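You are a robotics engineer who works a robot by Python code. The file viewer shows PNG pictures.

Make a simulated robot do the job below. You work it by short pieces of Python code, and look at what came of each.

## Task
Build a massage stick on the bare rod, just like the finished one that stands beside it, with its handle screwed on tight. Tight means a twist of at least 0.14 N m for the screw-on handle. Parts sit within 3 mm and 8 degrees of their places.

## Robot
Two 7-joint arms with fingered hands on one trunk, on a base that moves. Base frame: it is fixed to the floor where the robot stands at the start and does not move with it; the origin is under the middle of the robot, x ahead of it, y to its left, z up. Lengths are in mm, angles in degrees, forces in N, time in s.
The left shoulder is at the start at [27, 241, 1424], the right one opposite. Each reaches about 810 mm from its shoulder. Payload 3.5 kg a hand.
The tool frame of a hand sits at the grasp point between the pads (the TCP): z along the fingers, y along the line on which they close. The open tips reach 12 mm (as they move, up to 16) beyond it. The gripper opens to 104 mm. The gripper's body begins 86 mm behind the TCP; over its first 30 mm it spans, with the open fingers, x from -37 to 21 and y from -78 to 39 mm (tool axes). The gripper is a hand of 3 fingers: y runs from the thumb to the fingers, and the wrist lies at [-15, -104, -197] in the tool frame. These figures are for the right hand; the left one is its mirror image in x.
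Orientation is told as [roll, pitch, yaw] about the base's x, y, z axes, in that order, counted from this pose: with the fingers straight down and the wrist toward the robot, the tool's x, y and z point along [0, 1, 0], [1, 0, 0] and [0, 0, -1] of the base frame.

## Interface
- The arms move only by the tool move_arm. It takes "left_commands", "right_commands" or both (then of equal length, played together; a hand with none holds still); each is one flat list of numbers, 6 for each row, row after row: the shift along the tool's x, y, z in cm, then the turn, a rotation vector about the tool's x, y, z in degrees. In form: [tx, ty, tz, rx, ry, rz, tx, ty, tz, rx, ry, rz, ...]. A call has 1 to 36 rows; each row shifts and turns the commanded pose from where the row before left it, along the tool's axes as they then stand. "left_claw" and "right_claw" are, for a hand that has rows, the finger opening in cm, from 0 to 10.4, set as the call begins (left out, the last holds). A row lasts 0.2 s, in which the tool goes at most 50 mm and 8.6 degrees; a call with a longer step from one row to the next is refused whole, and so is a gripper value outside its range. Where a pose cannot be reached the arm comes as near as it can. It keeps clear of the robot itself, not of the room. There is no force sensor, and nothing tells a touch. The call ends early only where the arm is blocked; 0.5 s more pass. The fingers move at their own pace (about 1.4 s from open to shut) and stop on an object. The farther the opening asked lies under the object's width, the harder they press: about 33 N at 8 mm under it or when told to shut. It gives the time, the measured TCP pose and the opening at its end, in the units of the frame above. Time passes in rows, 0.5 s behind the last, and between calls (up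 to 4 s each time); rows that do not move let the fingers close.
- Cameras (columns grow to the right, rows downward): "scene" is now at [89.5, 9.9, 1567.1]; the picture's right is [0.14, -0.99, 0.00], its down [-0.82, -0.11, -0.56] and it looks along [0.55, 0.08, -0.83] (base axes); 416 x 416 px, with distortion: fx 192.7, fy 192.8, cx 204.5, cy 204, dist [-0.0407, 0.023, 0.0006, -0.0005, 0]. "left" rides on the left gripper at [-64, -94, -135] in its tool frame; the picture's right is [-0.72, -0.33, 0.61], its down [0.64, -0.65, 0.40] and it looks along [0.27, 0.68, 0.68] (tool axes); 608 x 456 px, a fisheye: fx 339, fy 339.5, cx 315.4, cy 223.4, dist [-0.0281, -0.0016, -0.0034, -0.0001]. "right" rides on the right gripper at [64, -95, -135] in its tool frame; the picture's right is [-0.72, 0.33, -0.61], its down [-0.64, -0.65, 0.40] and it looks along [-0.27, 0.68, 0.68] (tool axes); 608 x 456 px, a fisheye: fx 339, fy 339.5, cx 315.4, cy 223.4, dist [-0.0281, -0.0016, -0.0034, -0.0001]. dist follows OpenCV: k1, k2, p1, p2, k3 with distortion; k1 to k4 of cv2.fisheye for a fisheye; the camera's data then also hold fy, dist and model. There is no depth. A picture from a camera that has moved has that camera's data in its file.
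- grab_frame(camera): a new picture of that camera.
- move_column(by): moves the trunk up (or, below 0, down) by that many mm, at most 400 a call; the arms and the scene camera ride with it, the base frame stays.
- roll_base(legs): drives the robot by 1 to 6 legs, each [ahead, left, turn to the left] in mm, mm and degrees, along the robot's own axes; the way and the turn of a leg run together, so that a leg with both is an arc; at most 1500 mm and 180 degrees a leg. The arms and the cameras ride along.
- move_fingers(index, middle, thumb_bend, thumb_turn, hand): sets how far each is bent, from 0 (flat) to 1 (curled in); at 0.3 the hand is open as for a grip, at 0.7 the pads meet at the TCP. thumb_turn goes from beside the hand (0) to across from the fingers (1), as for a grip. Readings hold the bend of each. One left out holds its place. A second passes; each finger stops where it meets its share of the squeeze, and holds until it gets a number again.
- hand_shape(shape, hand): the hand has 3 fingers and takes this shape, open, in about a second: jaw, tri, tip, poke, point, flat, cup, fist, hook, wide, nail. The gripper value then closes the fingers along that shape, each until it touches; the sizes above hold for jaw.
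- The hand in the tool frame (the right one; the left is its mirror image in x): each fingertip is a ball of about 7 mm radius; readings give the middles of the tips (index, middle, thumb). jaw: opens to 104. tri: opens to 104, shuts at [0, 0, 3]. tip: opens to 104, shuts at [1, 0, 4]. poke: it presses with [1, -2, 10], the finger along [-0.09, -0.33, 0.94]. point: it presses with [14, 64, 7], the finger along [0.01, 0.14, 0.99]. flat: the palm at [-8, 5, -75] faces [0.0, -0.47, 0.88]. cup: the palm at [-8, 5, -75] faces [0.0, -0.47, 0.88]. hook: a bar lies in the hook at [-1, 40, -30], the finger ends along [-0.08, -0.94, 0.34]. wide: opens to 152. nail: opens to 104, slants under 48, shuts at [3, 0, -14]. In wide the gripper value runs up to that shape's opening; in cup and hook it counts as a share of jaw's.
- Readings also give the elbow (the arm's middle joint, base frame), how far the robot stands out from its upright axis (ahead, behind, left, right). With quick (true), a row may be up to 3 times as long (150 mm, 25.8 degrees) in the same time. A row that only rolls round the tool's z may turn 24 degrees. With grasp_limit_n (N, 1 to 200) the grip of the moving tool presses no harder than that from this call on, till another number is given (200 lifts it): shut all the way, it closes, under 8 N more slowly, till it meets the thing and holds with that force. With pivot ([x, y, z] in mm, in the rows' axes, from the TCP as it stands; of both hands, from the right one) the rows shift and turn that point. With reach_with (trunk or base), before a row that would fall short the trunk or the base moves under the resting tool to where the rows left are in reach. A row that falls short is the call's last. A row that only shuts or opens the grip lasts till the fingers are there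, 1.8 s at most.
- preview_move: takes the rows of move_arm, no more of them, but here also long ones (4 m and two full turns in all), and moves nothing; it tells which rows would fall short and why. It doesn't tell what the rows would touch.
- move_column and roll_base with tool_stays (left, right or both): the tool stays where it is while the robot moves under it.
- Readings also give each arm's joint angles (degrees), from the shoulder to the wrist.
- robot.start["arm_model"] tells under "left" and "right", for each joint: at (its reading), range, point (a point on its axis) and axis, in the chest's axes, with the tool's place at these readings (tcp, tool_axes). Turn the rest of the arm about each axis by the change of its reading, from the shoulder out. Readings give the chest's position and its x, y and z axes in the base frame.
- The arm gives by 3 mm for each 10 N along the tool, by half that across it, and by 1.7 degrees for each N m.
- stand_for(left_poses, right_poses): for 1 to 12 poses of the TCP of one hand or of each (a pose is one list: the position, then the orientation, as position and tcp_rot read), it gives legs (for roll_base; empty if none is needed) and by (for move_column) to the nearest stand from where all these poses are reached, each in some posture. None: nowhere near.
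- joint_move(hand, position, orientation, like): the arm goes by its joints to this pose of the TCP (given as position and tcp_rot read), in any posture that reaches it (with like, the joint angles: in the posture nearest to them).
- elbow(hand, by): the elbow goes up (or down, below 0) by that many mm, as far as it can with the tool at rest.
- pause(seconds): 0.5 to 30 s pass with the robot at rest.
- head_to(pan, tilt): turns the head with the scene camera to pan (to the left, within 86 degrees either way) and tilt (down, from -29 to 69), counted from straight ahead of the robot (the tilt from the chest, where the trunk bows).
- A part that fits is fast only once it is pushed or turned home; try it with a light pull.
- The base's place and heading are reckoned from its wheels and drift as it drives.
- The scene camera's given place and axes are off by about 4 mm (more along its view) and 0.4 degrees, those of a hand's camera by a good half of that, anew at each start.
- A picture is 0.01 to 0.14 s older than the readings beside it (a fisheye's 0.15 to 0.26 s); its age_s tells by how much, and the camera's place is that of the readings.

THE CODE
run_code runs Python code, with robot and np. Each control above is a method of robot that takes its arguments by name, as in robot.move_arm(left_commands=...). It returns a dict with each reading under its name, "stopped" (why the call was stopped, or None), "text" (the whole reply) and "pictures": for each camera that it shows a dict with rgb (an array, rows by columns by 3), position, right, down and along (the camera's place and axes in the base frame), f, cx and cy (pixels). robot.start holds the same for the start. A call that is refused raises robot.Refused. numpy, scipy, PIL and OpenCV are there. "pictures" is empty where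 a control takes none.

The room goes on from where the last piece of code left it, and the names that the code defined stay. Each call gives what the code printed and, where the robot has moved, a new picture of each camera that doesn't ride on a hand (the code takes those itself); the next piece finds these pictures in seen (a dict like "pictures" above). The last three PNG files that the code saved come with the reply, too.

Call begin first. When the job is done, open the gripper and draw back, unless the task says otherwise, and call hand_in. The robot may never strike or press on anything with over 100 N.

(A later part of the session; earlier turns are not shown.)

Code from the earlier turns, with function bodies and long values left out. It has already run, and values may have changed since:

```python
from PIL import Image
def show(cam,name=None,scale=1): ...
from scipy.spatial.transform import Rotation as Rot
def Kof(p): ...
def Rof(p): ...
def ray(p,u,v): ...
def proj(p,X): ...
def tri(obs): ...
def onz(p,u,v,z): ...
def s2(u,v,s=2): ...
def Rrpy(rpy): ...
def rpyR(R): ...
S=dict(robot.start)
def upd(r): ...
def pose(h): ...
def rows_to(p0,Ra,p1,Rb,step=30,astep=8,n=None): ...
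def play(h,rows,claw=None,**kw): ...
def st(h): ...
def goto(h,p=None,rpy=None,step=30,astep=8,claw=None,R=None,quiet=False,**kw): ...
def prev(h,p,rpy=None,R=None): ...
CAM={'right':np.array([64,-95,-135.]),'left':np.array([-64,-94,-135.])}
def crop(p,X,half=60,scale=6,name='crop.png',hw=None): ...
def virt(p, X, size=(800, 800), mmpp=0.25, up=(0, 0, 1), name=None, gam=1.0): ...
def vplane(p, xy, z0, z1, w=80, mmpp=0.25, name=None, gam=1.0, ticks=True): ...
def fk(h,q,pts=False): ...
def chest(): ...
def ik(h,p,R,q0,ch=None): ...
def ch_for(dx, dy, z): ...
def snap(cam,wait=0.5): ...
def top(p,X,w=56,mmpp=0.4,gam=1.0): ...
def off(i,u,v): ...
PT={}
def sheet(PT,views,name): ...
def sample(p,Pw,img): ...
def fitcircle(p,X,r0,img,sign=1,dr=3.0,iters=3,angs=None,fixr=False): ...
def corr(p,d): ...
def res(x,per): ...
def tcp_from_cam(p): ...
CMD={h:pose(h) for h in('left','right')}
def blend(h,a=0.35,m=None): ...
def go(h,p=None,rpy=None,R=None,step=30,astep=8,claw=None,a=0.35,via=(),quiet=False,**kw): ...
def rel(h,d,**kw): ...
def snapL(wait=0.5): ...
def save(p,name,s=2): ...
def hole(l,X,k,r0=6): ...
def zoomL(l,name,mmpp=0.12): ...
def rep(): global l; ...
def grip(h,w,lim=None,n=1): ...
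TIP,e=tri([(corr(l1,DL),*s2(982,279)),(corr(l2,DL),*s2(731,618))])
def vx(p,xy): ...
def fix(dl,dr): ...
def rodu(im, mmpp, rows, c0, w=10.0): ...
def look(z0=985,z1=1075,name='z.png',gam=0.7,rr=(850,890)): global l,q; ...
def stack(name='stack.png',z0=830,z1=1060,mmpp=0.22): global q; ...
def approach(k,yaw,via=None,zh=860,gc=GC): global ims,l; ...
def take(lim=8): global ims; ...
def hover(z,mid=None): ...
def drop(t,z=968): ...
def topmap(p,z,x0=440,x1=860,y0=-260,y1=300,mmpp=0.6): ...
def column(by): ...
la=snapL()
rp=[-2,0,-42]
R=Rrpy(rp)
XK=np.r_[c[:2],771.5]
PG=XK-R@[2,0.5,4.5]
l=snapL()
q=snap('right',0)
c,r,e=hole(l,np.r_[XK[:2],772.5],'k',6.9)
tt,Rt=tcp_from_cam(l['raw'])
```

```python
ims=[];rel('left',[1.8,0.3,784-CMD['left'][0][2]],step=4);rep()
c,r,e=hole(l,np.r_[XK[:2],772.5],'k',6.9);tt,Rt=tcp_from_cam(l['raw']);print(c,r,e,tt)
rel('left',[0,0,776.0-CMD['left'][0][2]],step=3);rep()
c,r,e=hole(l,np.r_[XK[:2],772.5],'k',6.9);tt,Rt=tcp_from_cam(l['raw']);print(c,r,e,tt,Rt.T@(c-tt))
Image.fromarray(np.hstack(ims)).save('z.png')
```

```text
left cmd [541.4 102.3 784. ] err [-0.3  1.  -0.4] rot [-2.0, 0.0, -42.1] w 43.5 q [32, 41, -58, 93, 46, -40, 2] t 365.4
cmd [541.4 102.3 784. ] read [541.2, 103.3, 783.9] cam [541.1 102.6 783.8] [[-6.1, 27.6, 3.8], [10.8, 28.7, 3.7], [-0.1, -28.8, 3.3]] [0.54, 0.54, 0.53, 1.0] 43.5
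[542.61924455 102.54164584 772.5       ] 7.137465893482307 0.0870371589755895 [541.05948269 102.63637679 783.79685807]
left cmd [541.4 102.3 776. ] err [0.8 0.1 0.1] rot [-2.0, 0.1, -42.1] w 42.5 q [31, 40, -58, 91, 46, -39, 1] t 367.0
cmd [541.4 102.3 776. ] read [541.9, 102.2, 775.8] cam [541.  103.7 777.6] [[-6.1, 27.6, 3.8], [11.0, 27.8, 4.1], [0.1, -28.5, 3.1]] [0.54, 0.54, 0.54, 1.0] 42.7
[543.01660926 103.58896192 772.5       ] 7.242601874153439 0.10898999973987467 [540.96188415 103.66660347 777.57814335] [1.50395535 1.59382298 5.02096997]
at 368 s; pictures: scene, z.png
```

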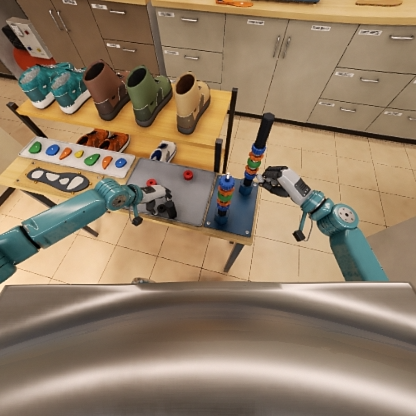

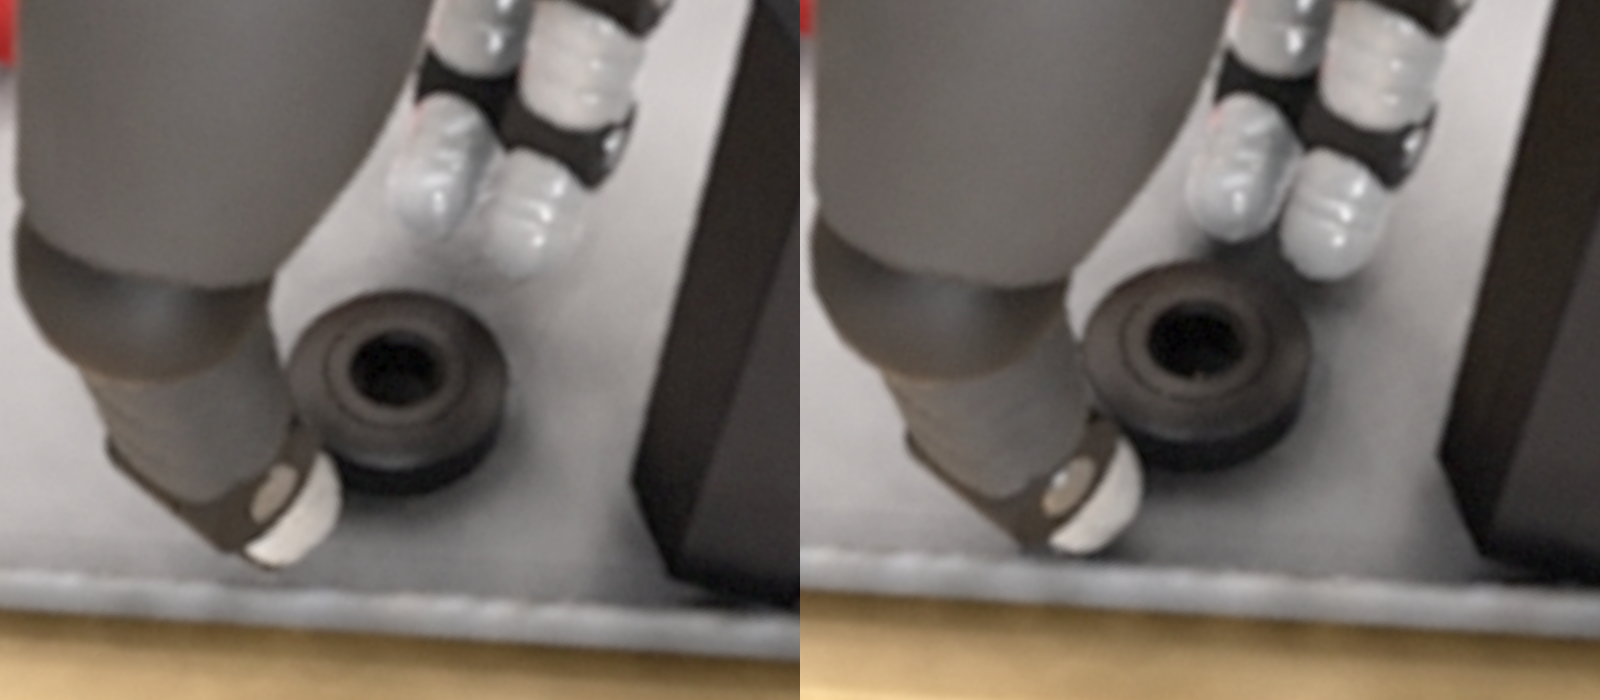

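```python
take(8)
assert 18<S['left_width']<30
p=CMD['left'][0]
go('left',[497.8,-118.3,1051],[-2,0,-45],via=[(np.r_[p[:2],900],None),([540,20,1078],[-2,0,-45]),([499,-108,1078],None)],step=25)
look(name='z1.png',gam=0.7,z0=995,z1=1085,rr=(690,730))
```

```text
cmd [541.4 102.3 776. ] read [540.9, 103.3, 777.6] cam [540.9 103.6 777.8] [[-5.9, 22.2, 3.9], [10.9, 18.4, 4.7], [-0.1, -23.3, 3.1]] [0.59, 0.61, 0.6, 1.0] 25.6
left cmd [541.4 102.3 816. ] err [-0.7  0.7  0.9] rot [-2.0, 0.0, -42.0] w 24.1 q [32, 43, -56, 99, 46, -45, 5] t 370.3
cmd [541.4 102.3 816. ] read [540.7, 102.8, 816.7] cam [541.  102.4 816.2] [[-6.0, 20.8, 4.3], [10.9, 18.4, 4.7], [0.2, -20.7, 3.2]] [0.6, 0.61, 0.61, 1.0] 24.5
left cmd [ 497.8 -118.3 1051. ] err [ 0.8 -0.4  0.2] rot [-2.2, -0.3, -44.9] w 24.9 q [64, 13, -64, 115, 44, -88, 40] t 375.2
rod u 333.0 1093.0 w 26.5 read [498.8, -118.5, 1051.0]
at 376 s; pictures: scene, z.png, z1.png
```

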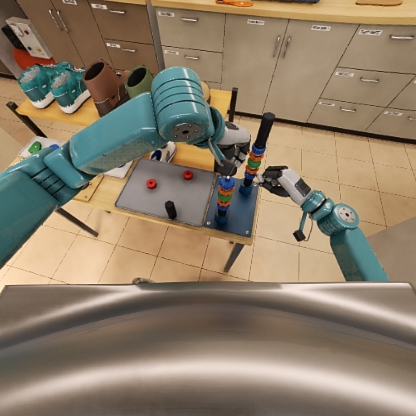

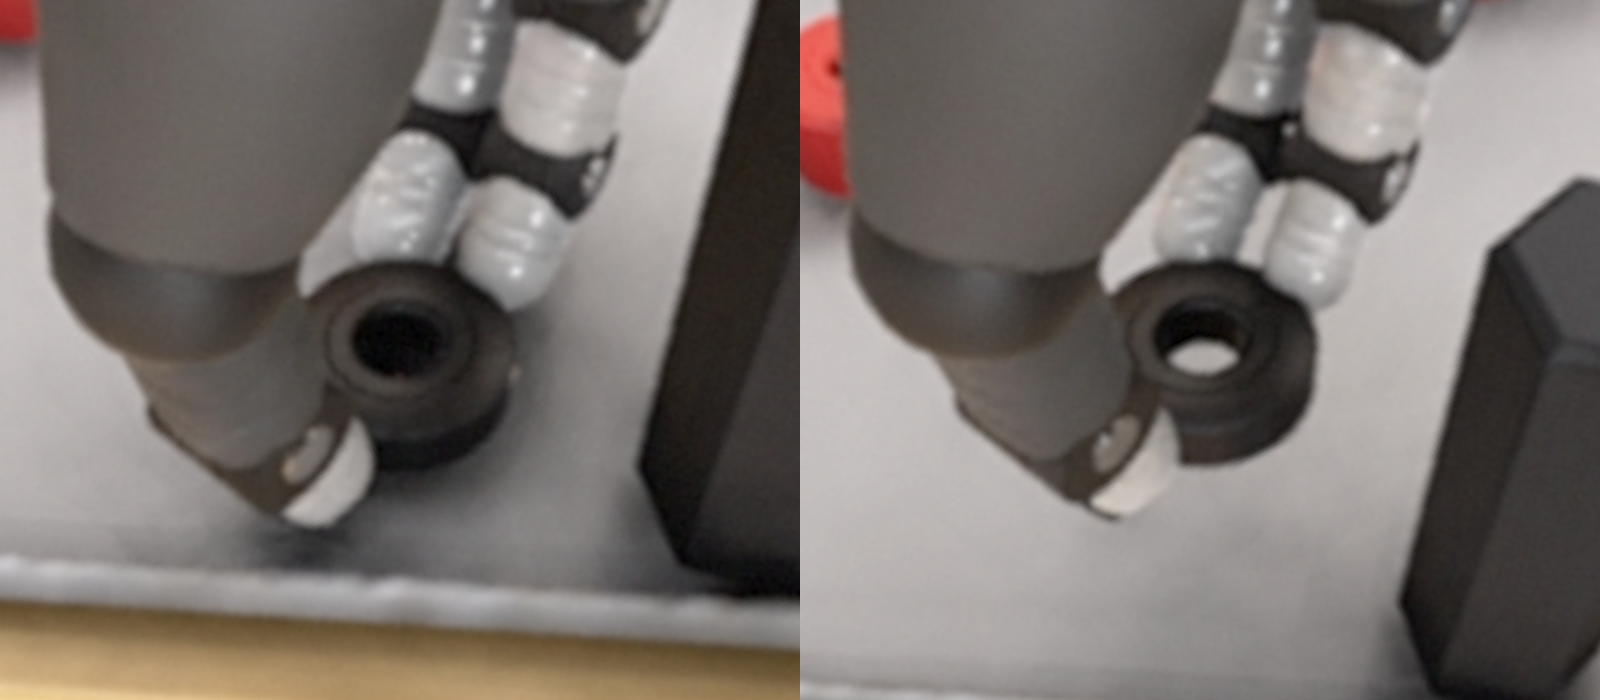

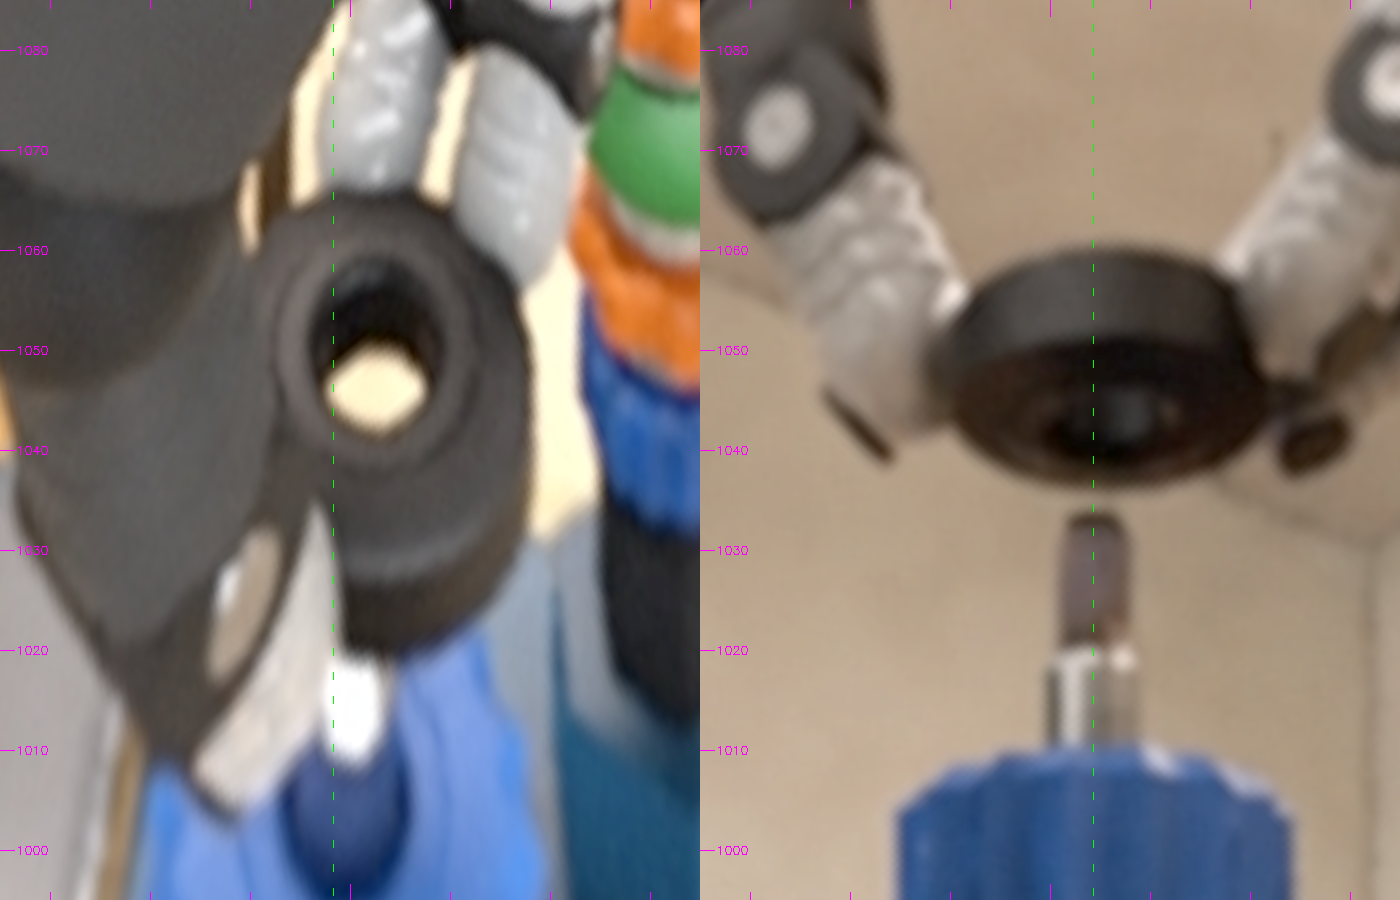

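```python
rel('left',fix(2.9,1.4)+[0,0,-3],quiet=True);rel('left',[0,0,-4],step=3);look(name='z1.png',gam=0.6,z0=995,z1=1085,rr=(690,730))
```

```text
left cmd [ 498.3 -115.5 1044.1] err [ 2.2  0.9 -0.2] rot [-2.2, -0.3, -44.9] w 26.5 q [63, 14, -64, 115, 44, -87, 40] t 377.0
rod u 383.0 1094.0 w 26.5 read [500.5, -114.6, 1043.6]
at 378 s; pictures: scene, z1.png
```

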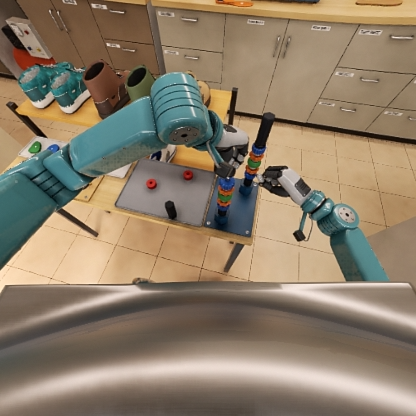

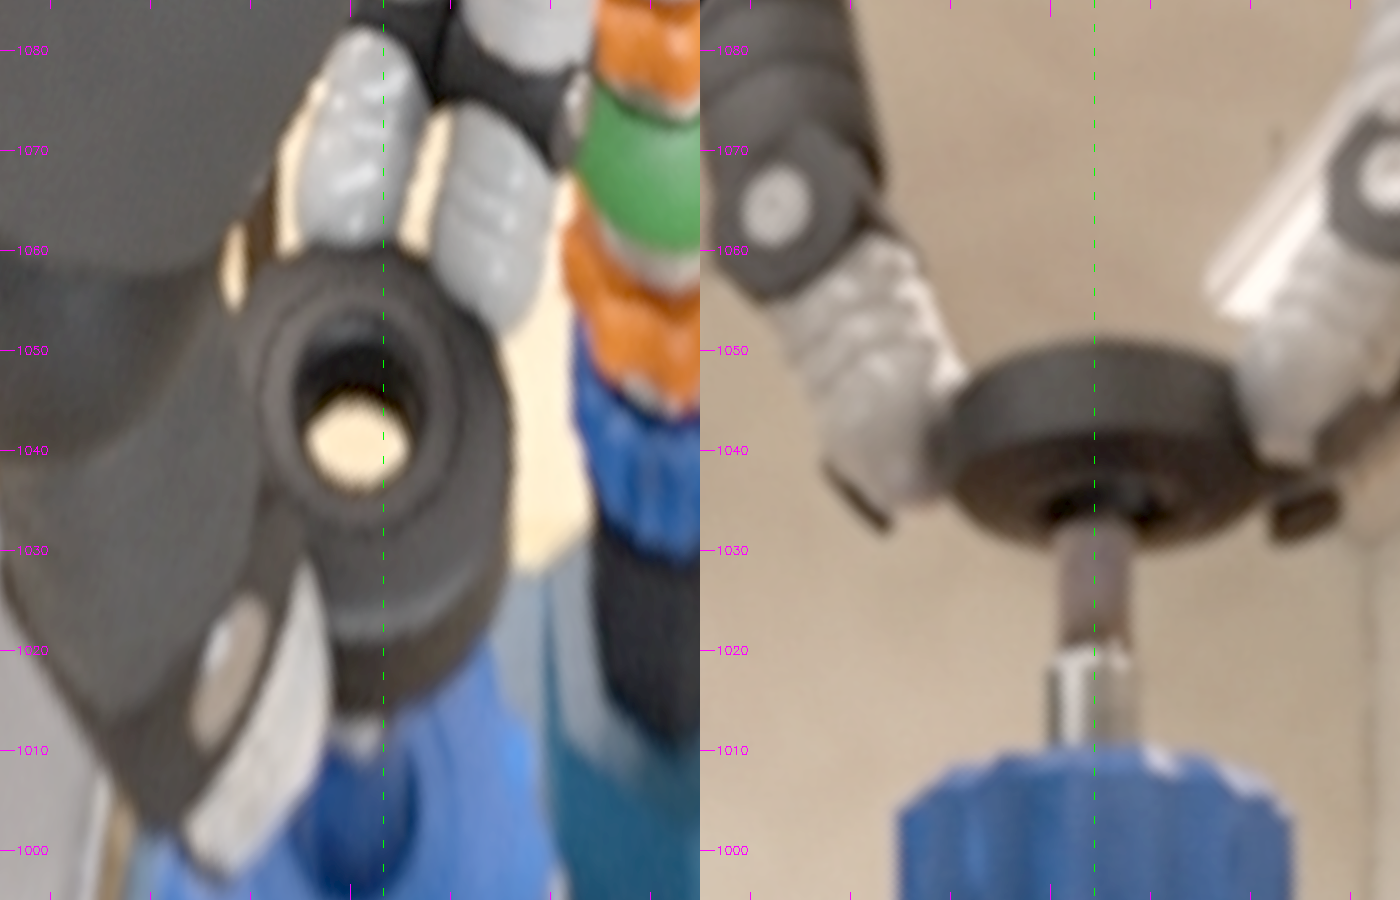

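```python
rel('left',fix(0,0.8)+[0,0,-4],step=3,quiet=True);rel('left',[0,0,1019.5-CMD['left'][0][2]],step=3);look(name='z1.png',gam=0.6,z0=975,z1=1065,rr=(490,530))
```

```text
left cmd [ 497.5 -115.3 1019.5] err [2.1 0.1 0.4] rot [-2.2, -0.3, -44.9] w 25.2 q [60, 15, -66, 115, 41, -84, 39] t 379.9
rod u 341.0 1053.0 w 25.1 read [499.7, -115.0, 1019.9]
at 380 s; pictures: scene, z1.png
```

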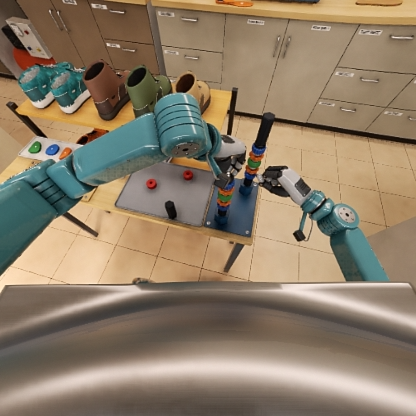

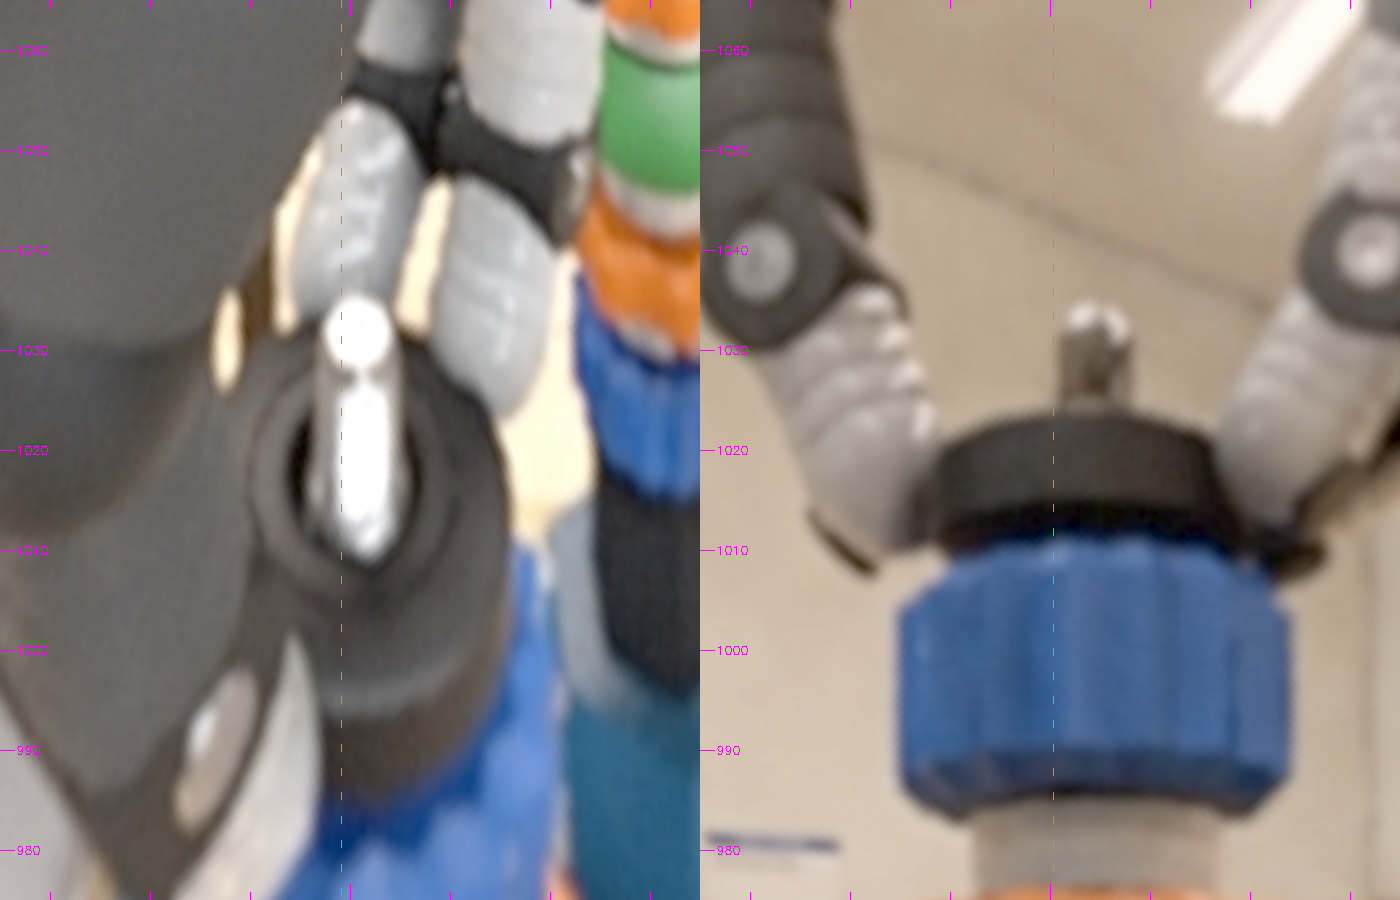

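```python
drop('k',1018)
go('left',[570,65,950],[0,0,-26],via=[([560,20,1075],None)],claw=4.6);la=snapL()
go('left',[575,95,920],[0,0,-60]);lb=snapL()
Image.fromarray(np.vstack([np.hstack([topmap(p,z,x0=485,x1=545,y0=30,y1=90,mmpp=0.12) for z in(848,852)]) for p in(la,lb)])).save('map.png')
print(la['position'],lb['position'])
```

```text
left cmd [ 497.5 -115.3 1018. ] err [2.5 0.6 0.2] rot [-2.2, -0.3, -44.9] w 25.1 q [60, 15, -66, 115, 41, -84, 39] t 380.9
left cmd [ 497.5 -115.3 1075. ] err [ 0.8  1.3 -0.9] rot [-2.2, -0.4, -44.9] w 41.2 q [66, 13, -61, 116, 47, -91, 40] t 383.8
left cmd [570.  65. 950.] err [0.5 0.5 1.9] rot [0.1, 0.0, -25.9] w 45.1 q [46, 39, -56, 115, 36, -73, 35] t 386.8
left cmd [575.  95. 920.] err [ 0.6  1.  -0.3] rot [0.0, -0.1, -60.0] w 45.1 q [50, 45, -58, 100, 70, -56, -17] t 388.7
[ 458.60310378   50.78884855 1084.47340379] [ 474.44706342  146.80958496 1055.36598169]
at 389 s; pictures: scene, stack.png, map.png
```

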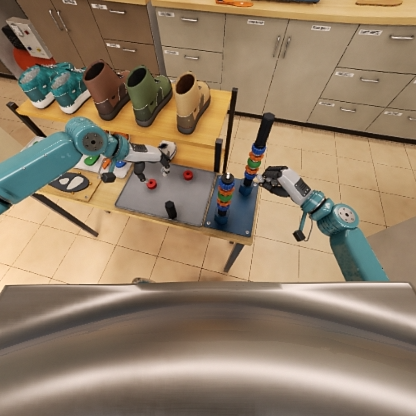

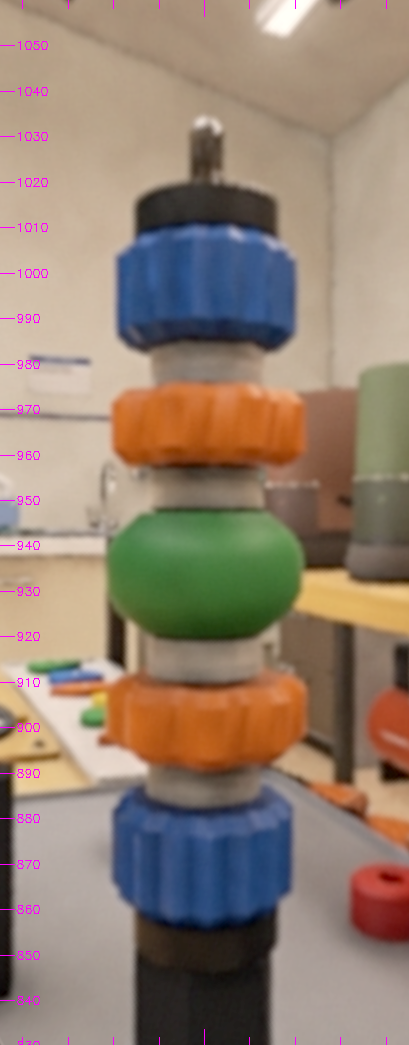

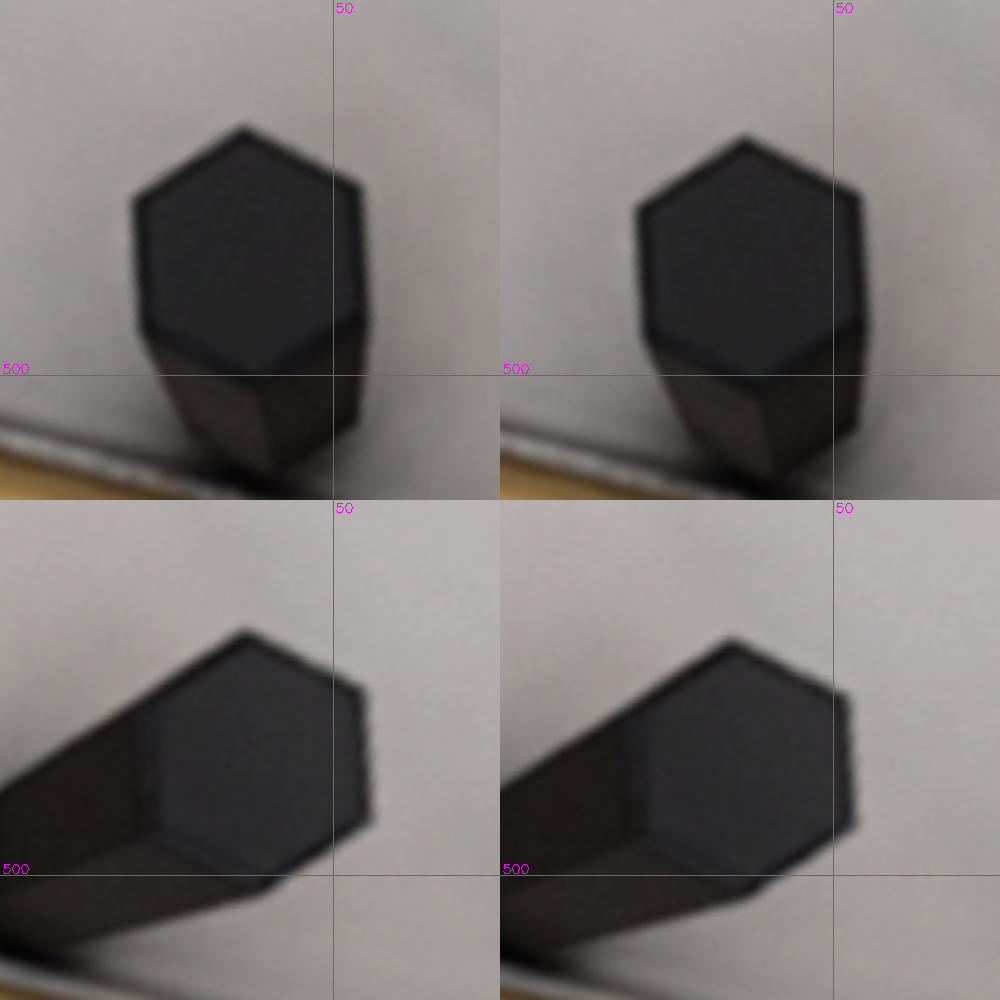

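```python
rp=[0,0,-26.7];R=Rrpy(rp);GH=np.array([2.0,0,0]);PG=np.array([514,59.8,812])-R@GH
go('left',PG+[0,0,80],rp)
go('left',PG+[0,0,45],rp,step=10);ims=[];rep()
tt,Rt=tcp_from_cam(l['raw']);print(tt)
Image.fromarray(topmap(l,848,x0=485,x1=545,y0=30,y1=90,mmpp=0.12)).save('map.png')
save(l,'left.png')
```

```text
left cmd [513.1  58.  892. ] err [-1.2 -0.9  0.3] rot [-0.2, 0.0, -26.9] w 45.1 q [35, 41, -58, 120, 25, -69, 39] t 390.7
left cmd [513.1  58.  857. ] err [ 1.   1.2 -0.8] rot [-0.1, 0.0, -27.0] w 45.1 q [32, 40, -60, 115, 21, -63, 39] t 391.9
cmd [513.5  58.4 856.7] read [514.2, 59.2, 856.3] cam [513.   57.4 856.5] [[-5.8, 30.1, 4.7], [10.8, 30.2, 4.7], [0.2, -31.0, 2.9]] [0.52, 0.52, 0.53, 1.0] 45.1
[512.99970922  57.40293574 856.47660105]
at 392 s; pictures: scene, map.png, left.png
```

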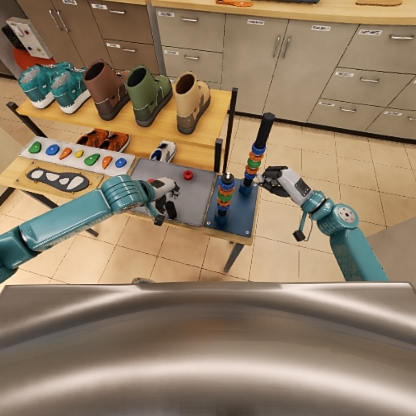

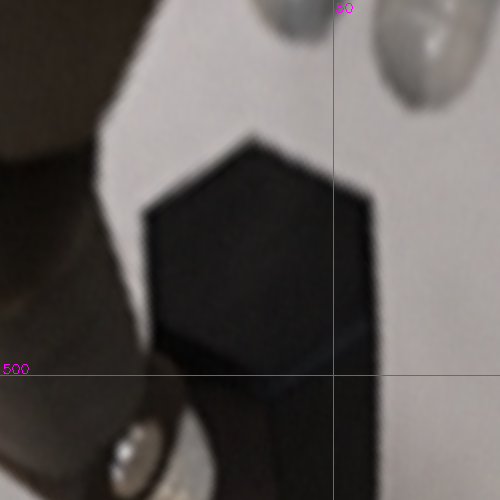

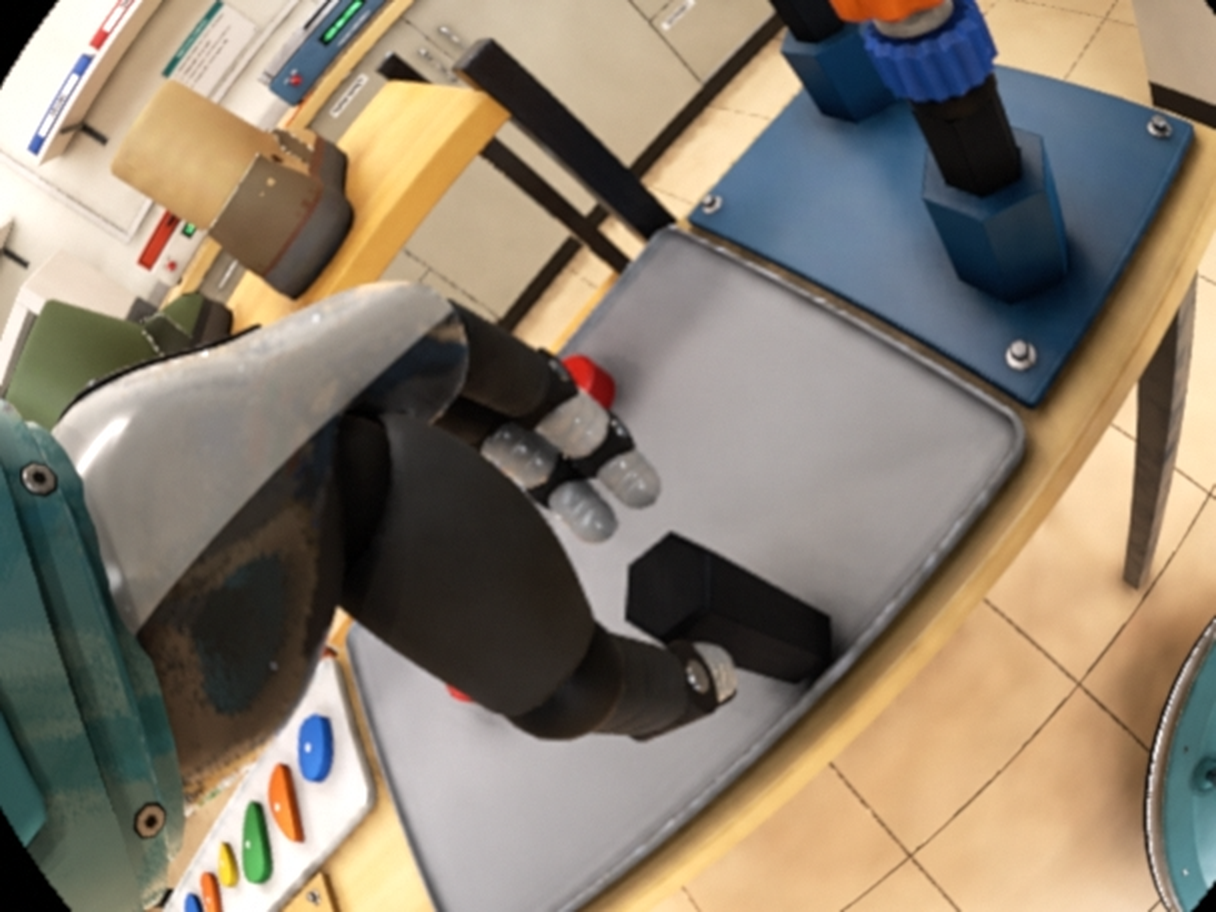

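```python
rel('left',[-0.5,-0.6,812-CMD['left'][0][2]],step=6);ims=[];rep();lh0=l
grip('left',0,15);rep();lh1=l
rel('left',[0,0,30],step=6);rep();lh2=l
def zoomH(l):
    t,Rt=tcp_from_cam(l['raw']);return virt(l,t+Rt@[0,0,5],size=(520,800),mmpp=0.16,gam=0.55)['rgb']
Image.fromarray(np.hstack([zoomH(x) for x in(lh0,lh1,lh2)])).save('z.png')
```

```text
left cmd [513.   57.8 812. ] err [ 1.8 -0.2  1. ] rot [-0.1, 0.0, -27.0] w 45.1 q [29, 37, -61, 108, 17, -56, 38] t 394.3
cmd [513.   57.8 812. ] read [514.8, 57.9, 812.8] cam [513.6  57.1 810.9] [[-5.8, 30.1, 4.7], [10.8, 30.2, 4.7], [0.2, -31.0, 2.9]] [0.52, 0.52, 0.53, 1.0] 45.1
cmd [513.   57.8 812. ] read [514.9, 58.0, 812.7] cam [513.7  57.2 810.8] [[-5.4, 17.4, 3.7], [10.7, 18.5, 3.7], [0.3, -19.8, 3.2]] [0.62, 0.61, 0.61, 1.0] 22.7
left cmd [513.   57.8 842. ] err [ 0.2 -0.5  1. ] rot [-0.1, -0.1, -27.0] w 22.7 q [30, 39, -60, 113, 20, -61, 38] t 398.5
cmd [513.   57.8 842. ] read [513.5, 57.5, 842.5] cam [513.3  56.9 841.9] [[-5.4, 17.4, 3.7], [10.7, 18.5, 3.7], [0.3, -19.8, 3.2]] [0.62, 0.61, 0.61, 1.0] 22.7
at 399 s; pictures: scene, z.png
```

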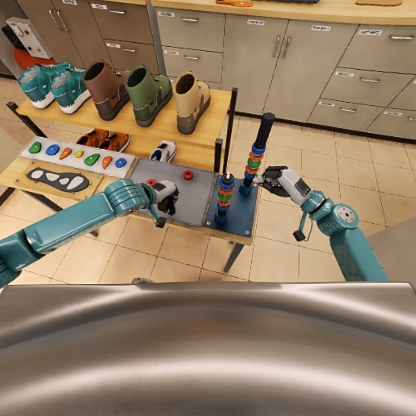

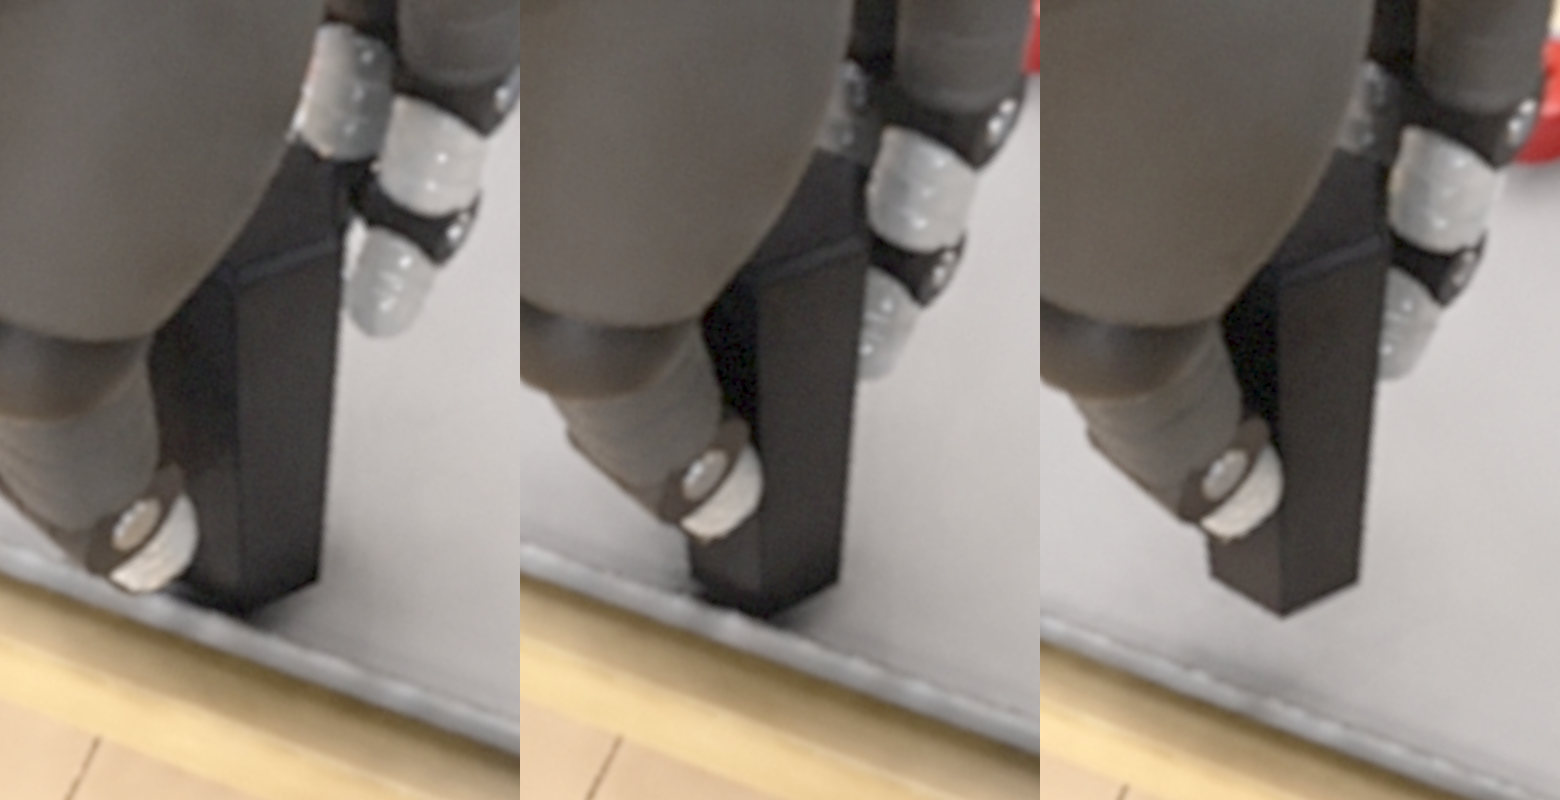

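```python
p=CMD['left'][0]
go('left',[497.5,-118,1094],[0,0,-45],via=[(np.r_[p[:2],930],None),([535,20,1115],[0,0,-45]),([499,-108,1115],None)],step=25)
def lookH(z0=1000,z1=1100,name='z1.png',gam=0.55,mm=0.1):
    global l,q
    l=snapL();q=snap('right',0)
    a=vplane(l,TIP[:2],z0,z1,w=70,mmpp=mm,gam=gam);b=vplane(q,TIP[:2],z0,z1,w=70,mmpp=mm,gam=gam)
    Image.fromarray(np.hstack([a,b])).save(name);print('w',S['left_width'],'read',S['left_position'],S['left_tcp_rot'],S['left_fingertips'])
lookH();print([x for x in robot.pause(seconds=0.5)['text'].split('\n') if 'allow' in x])
```

```text
left cmd [ 497.5 -118.  1094. ] err [ 2.  -0.4 -0.4] rot [0.1, 0.3, -44.7] w 22.7 q [71, 12, -64, 115, 49, -92, 42] t 403.1
w 22.7 read [499.6, -118.4, 1093.5] [0.1, 0.2, -44.7] [[-5.2, 16.8, 4.1], [12.3, 17.9, 3.2], [0.3, -19.8, 3.2]]
[]
at 404 s; pictures: scene, z1.png
```

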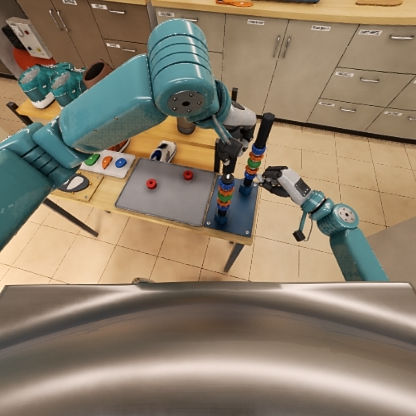

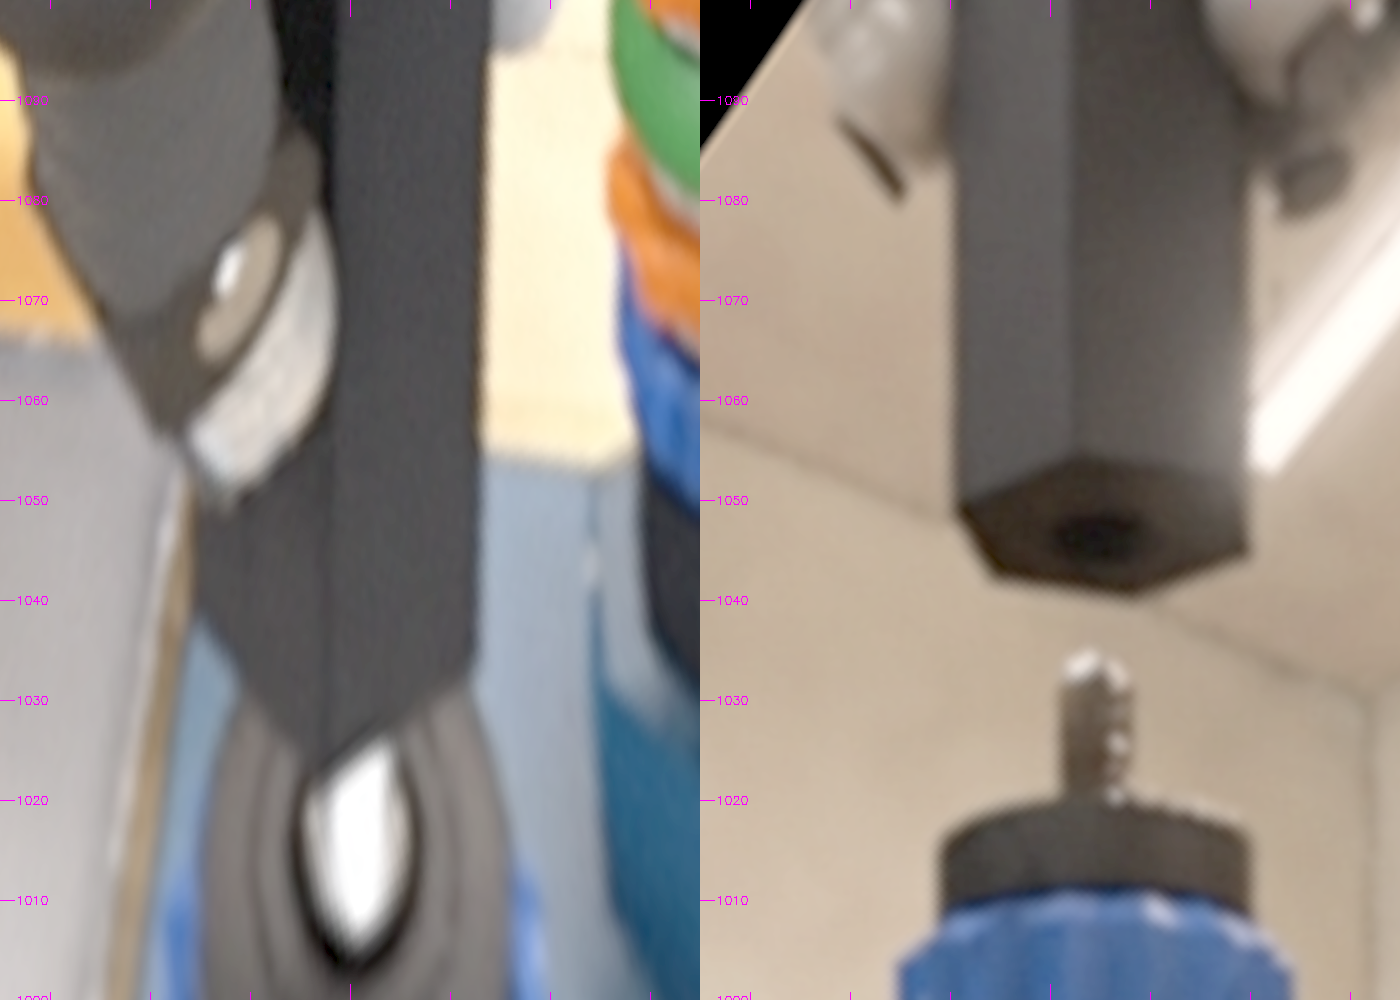

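```python
def rot_about(h,piv,w,d=(0,0,0),**kw):
    p,R=CMD[h];Q=Rot.from_rotvec(np.radians(w)).as_matrix();kw.setdefault('a',0)
    return go(h,np.array(piv)+Q@(p-np.array(piv))+np.array(d,float),R=Q@R,**kw)
p,R=CMD['left'];piv=p+R@[2,0,48.5]
rot_about('left',piv,[-0.87,1.31,0],fix(-1.75,0.5)+[0,0,-7]);lookH()
```

```text
left cmd [ 497.7 -118.9 1086.9] err [ 1.2 -0.1 -0.5] rot [-1.5, 0.5, -44.7] w 22.7 q [70, 12, -63, 115, 49, -91, 42] t 404.8
w 22.7 read [499.0, -119.3, 1086.4] [-1.4, 0.6, -44.9] [[-5.2, 16.8, 4.1], [12.3, 17.9, 3.2], [0.3, -19.8, 3.2]]
at 405 s; pictures: scene, z1.png
```

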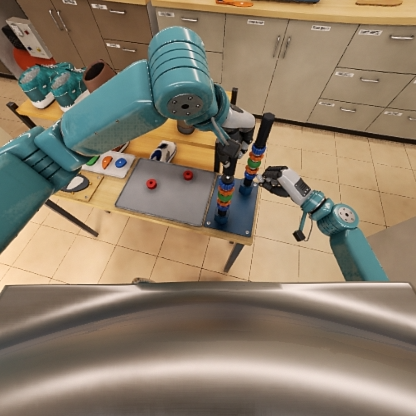

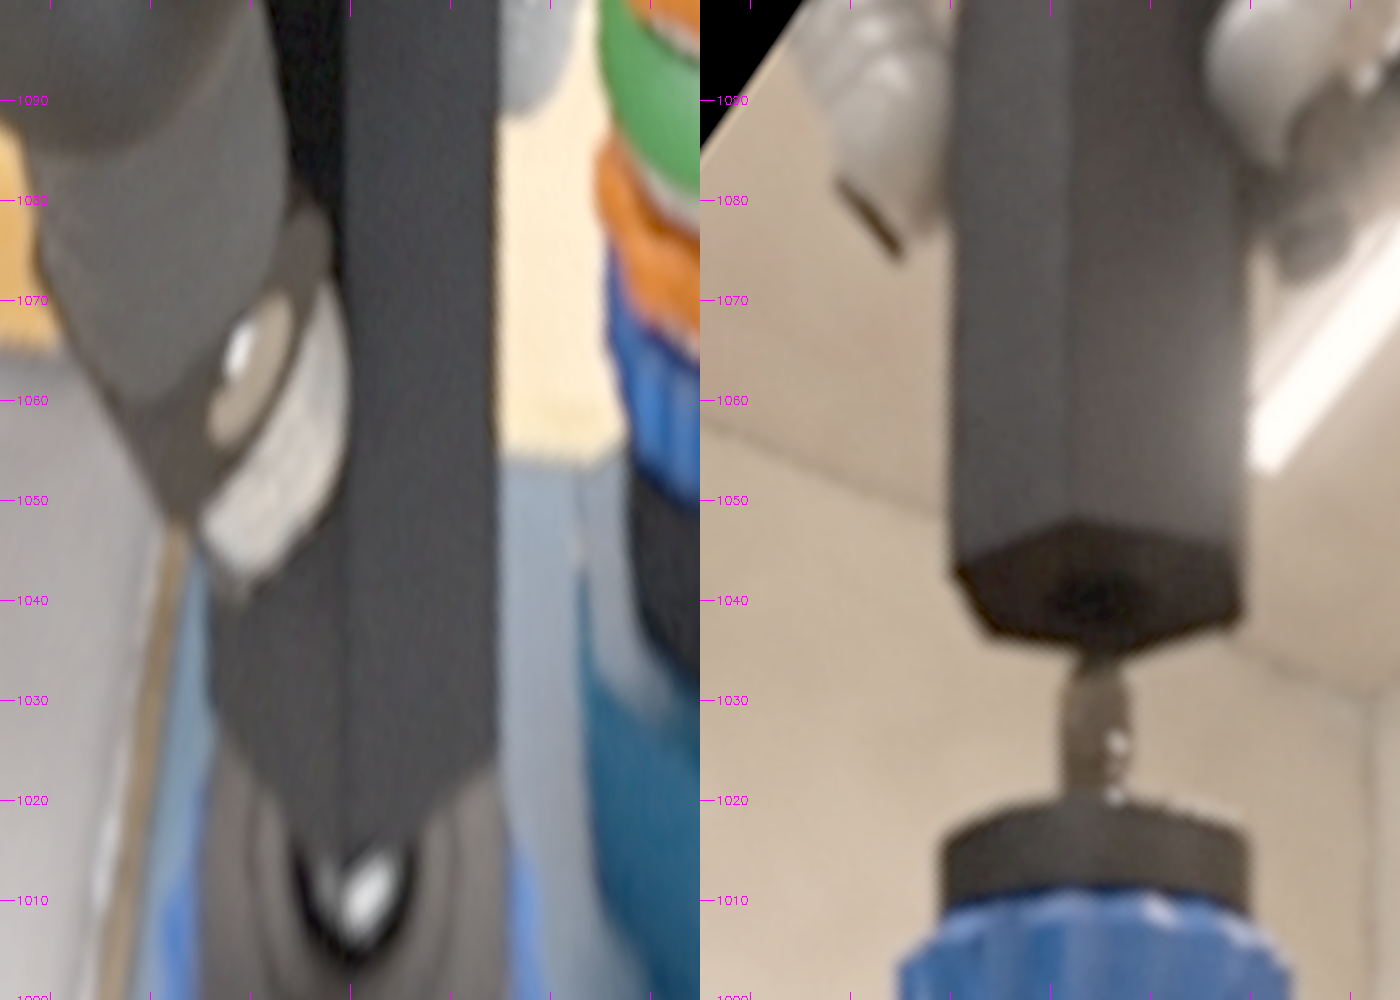

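```python
qlow=q
R=Rrpy([0,-54,45]);cam=np.array([383,-287,1016.]);CMD['right']=pose('right')
go('right',cam-R@CAM['right'],[0,-54,45],step=10)
lookH(z0=995,z1=1095)
```

```text
right cmd [ 545.  -215.5 1013.5] err [ 0.5 -1.7  0.9] rot [0.4, -54.3, 44.5] w 0.0 q [-5, 36, -8, 118, 107, -23, -71] t 406.8
w 22.7 read [499.0, -119.3, 1086.4] [-1.4, 0.6, -44.9] [[-5.2, 16.8, 4.1], [11.1, 17.4, 4.0], [0.3, -19.8, 3.2]]
at 407 s; pictures: scene, z1.png
```

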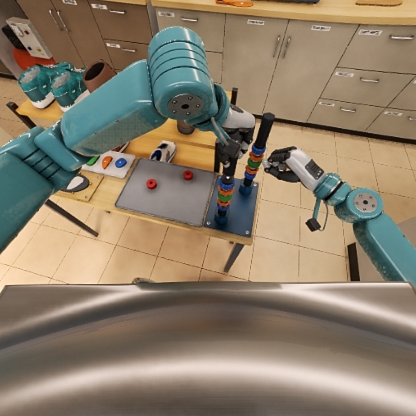

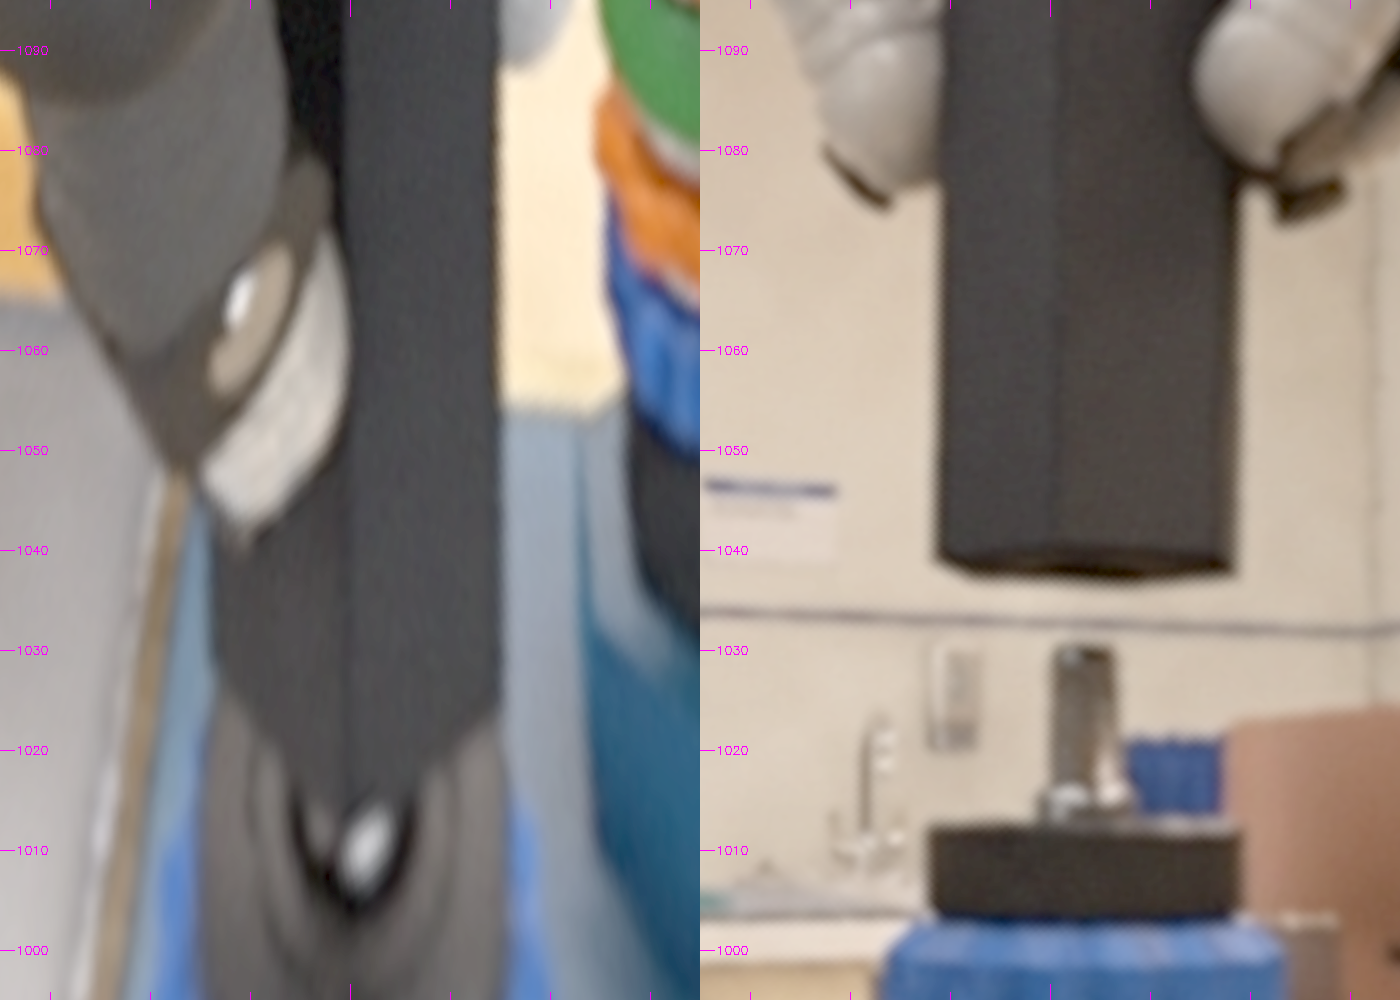

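```python
def hb(q):
    im=vplane(q,TIP[:2],1005,1045,w=70,mmpp=0.1,ticks=False).astype(float).mean(2)
    out=[]
    for a,b in((285,325),):
        pr=im[:,a:b].mean(1);hi=np.percentile(pr[:325],97);lo=pr[:30].mean();th=(hi+lo)/2
        i=np.argmax(pr>th);out.append(1045-0.1*(i-1+(th-pr[i-1])/(pr[i]-pr[i-1])))
    return round(out[0],2)
def side(q,z0=1000,z1=1100,mm=0.14,gam=0.55): return vplane(q,TIP[:2]+[2,-2],z0,z1,w=56,mmpp=mm,gam=gam)
print('hb',hb(q),CMD['left'][0])
vs=[]
for dz in(-6,-3,-2,-2):
    rel('left',[0,0,dz],step=2,quiet=True);q=snap('right');print('cmd z',CMD['left'][0][2].round(2),'hb',hb(q),'read',S['left_position'],S['left_width']);vs.append(side(q))
Image.fromarray(np.hstack(vs)).save('z.png')
```

```text
hb 1036.84 [ 497.714762   -118.89992553 1086.89582056]
cmd z 1080.9 hb 1031.73 read [499.4, -119.1, 1081.1] 23.4
cmd z 1077.9 hb 1028.89 read [499.3, -119.0, 1078.8] 23.2
cmd z 1075.9 hb 1026.75 read [499.8, -118.9, 1076.1] 23.2
cmd z 1073.9 hb 1024.62 read [498.9, -118.8, 1073.5] 23.2
at 412 s; pictures: scene, z.png
```

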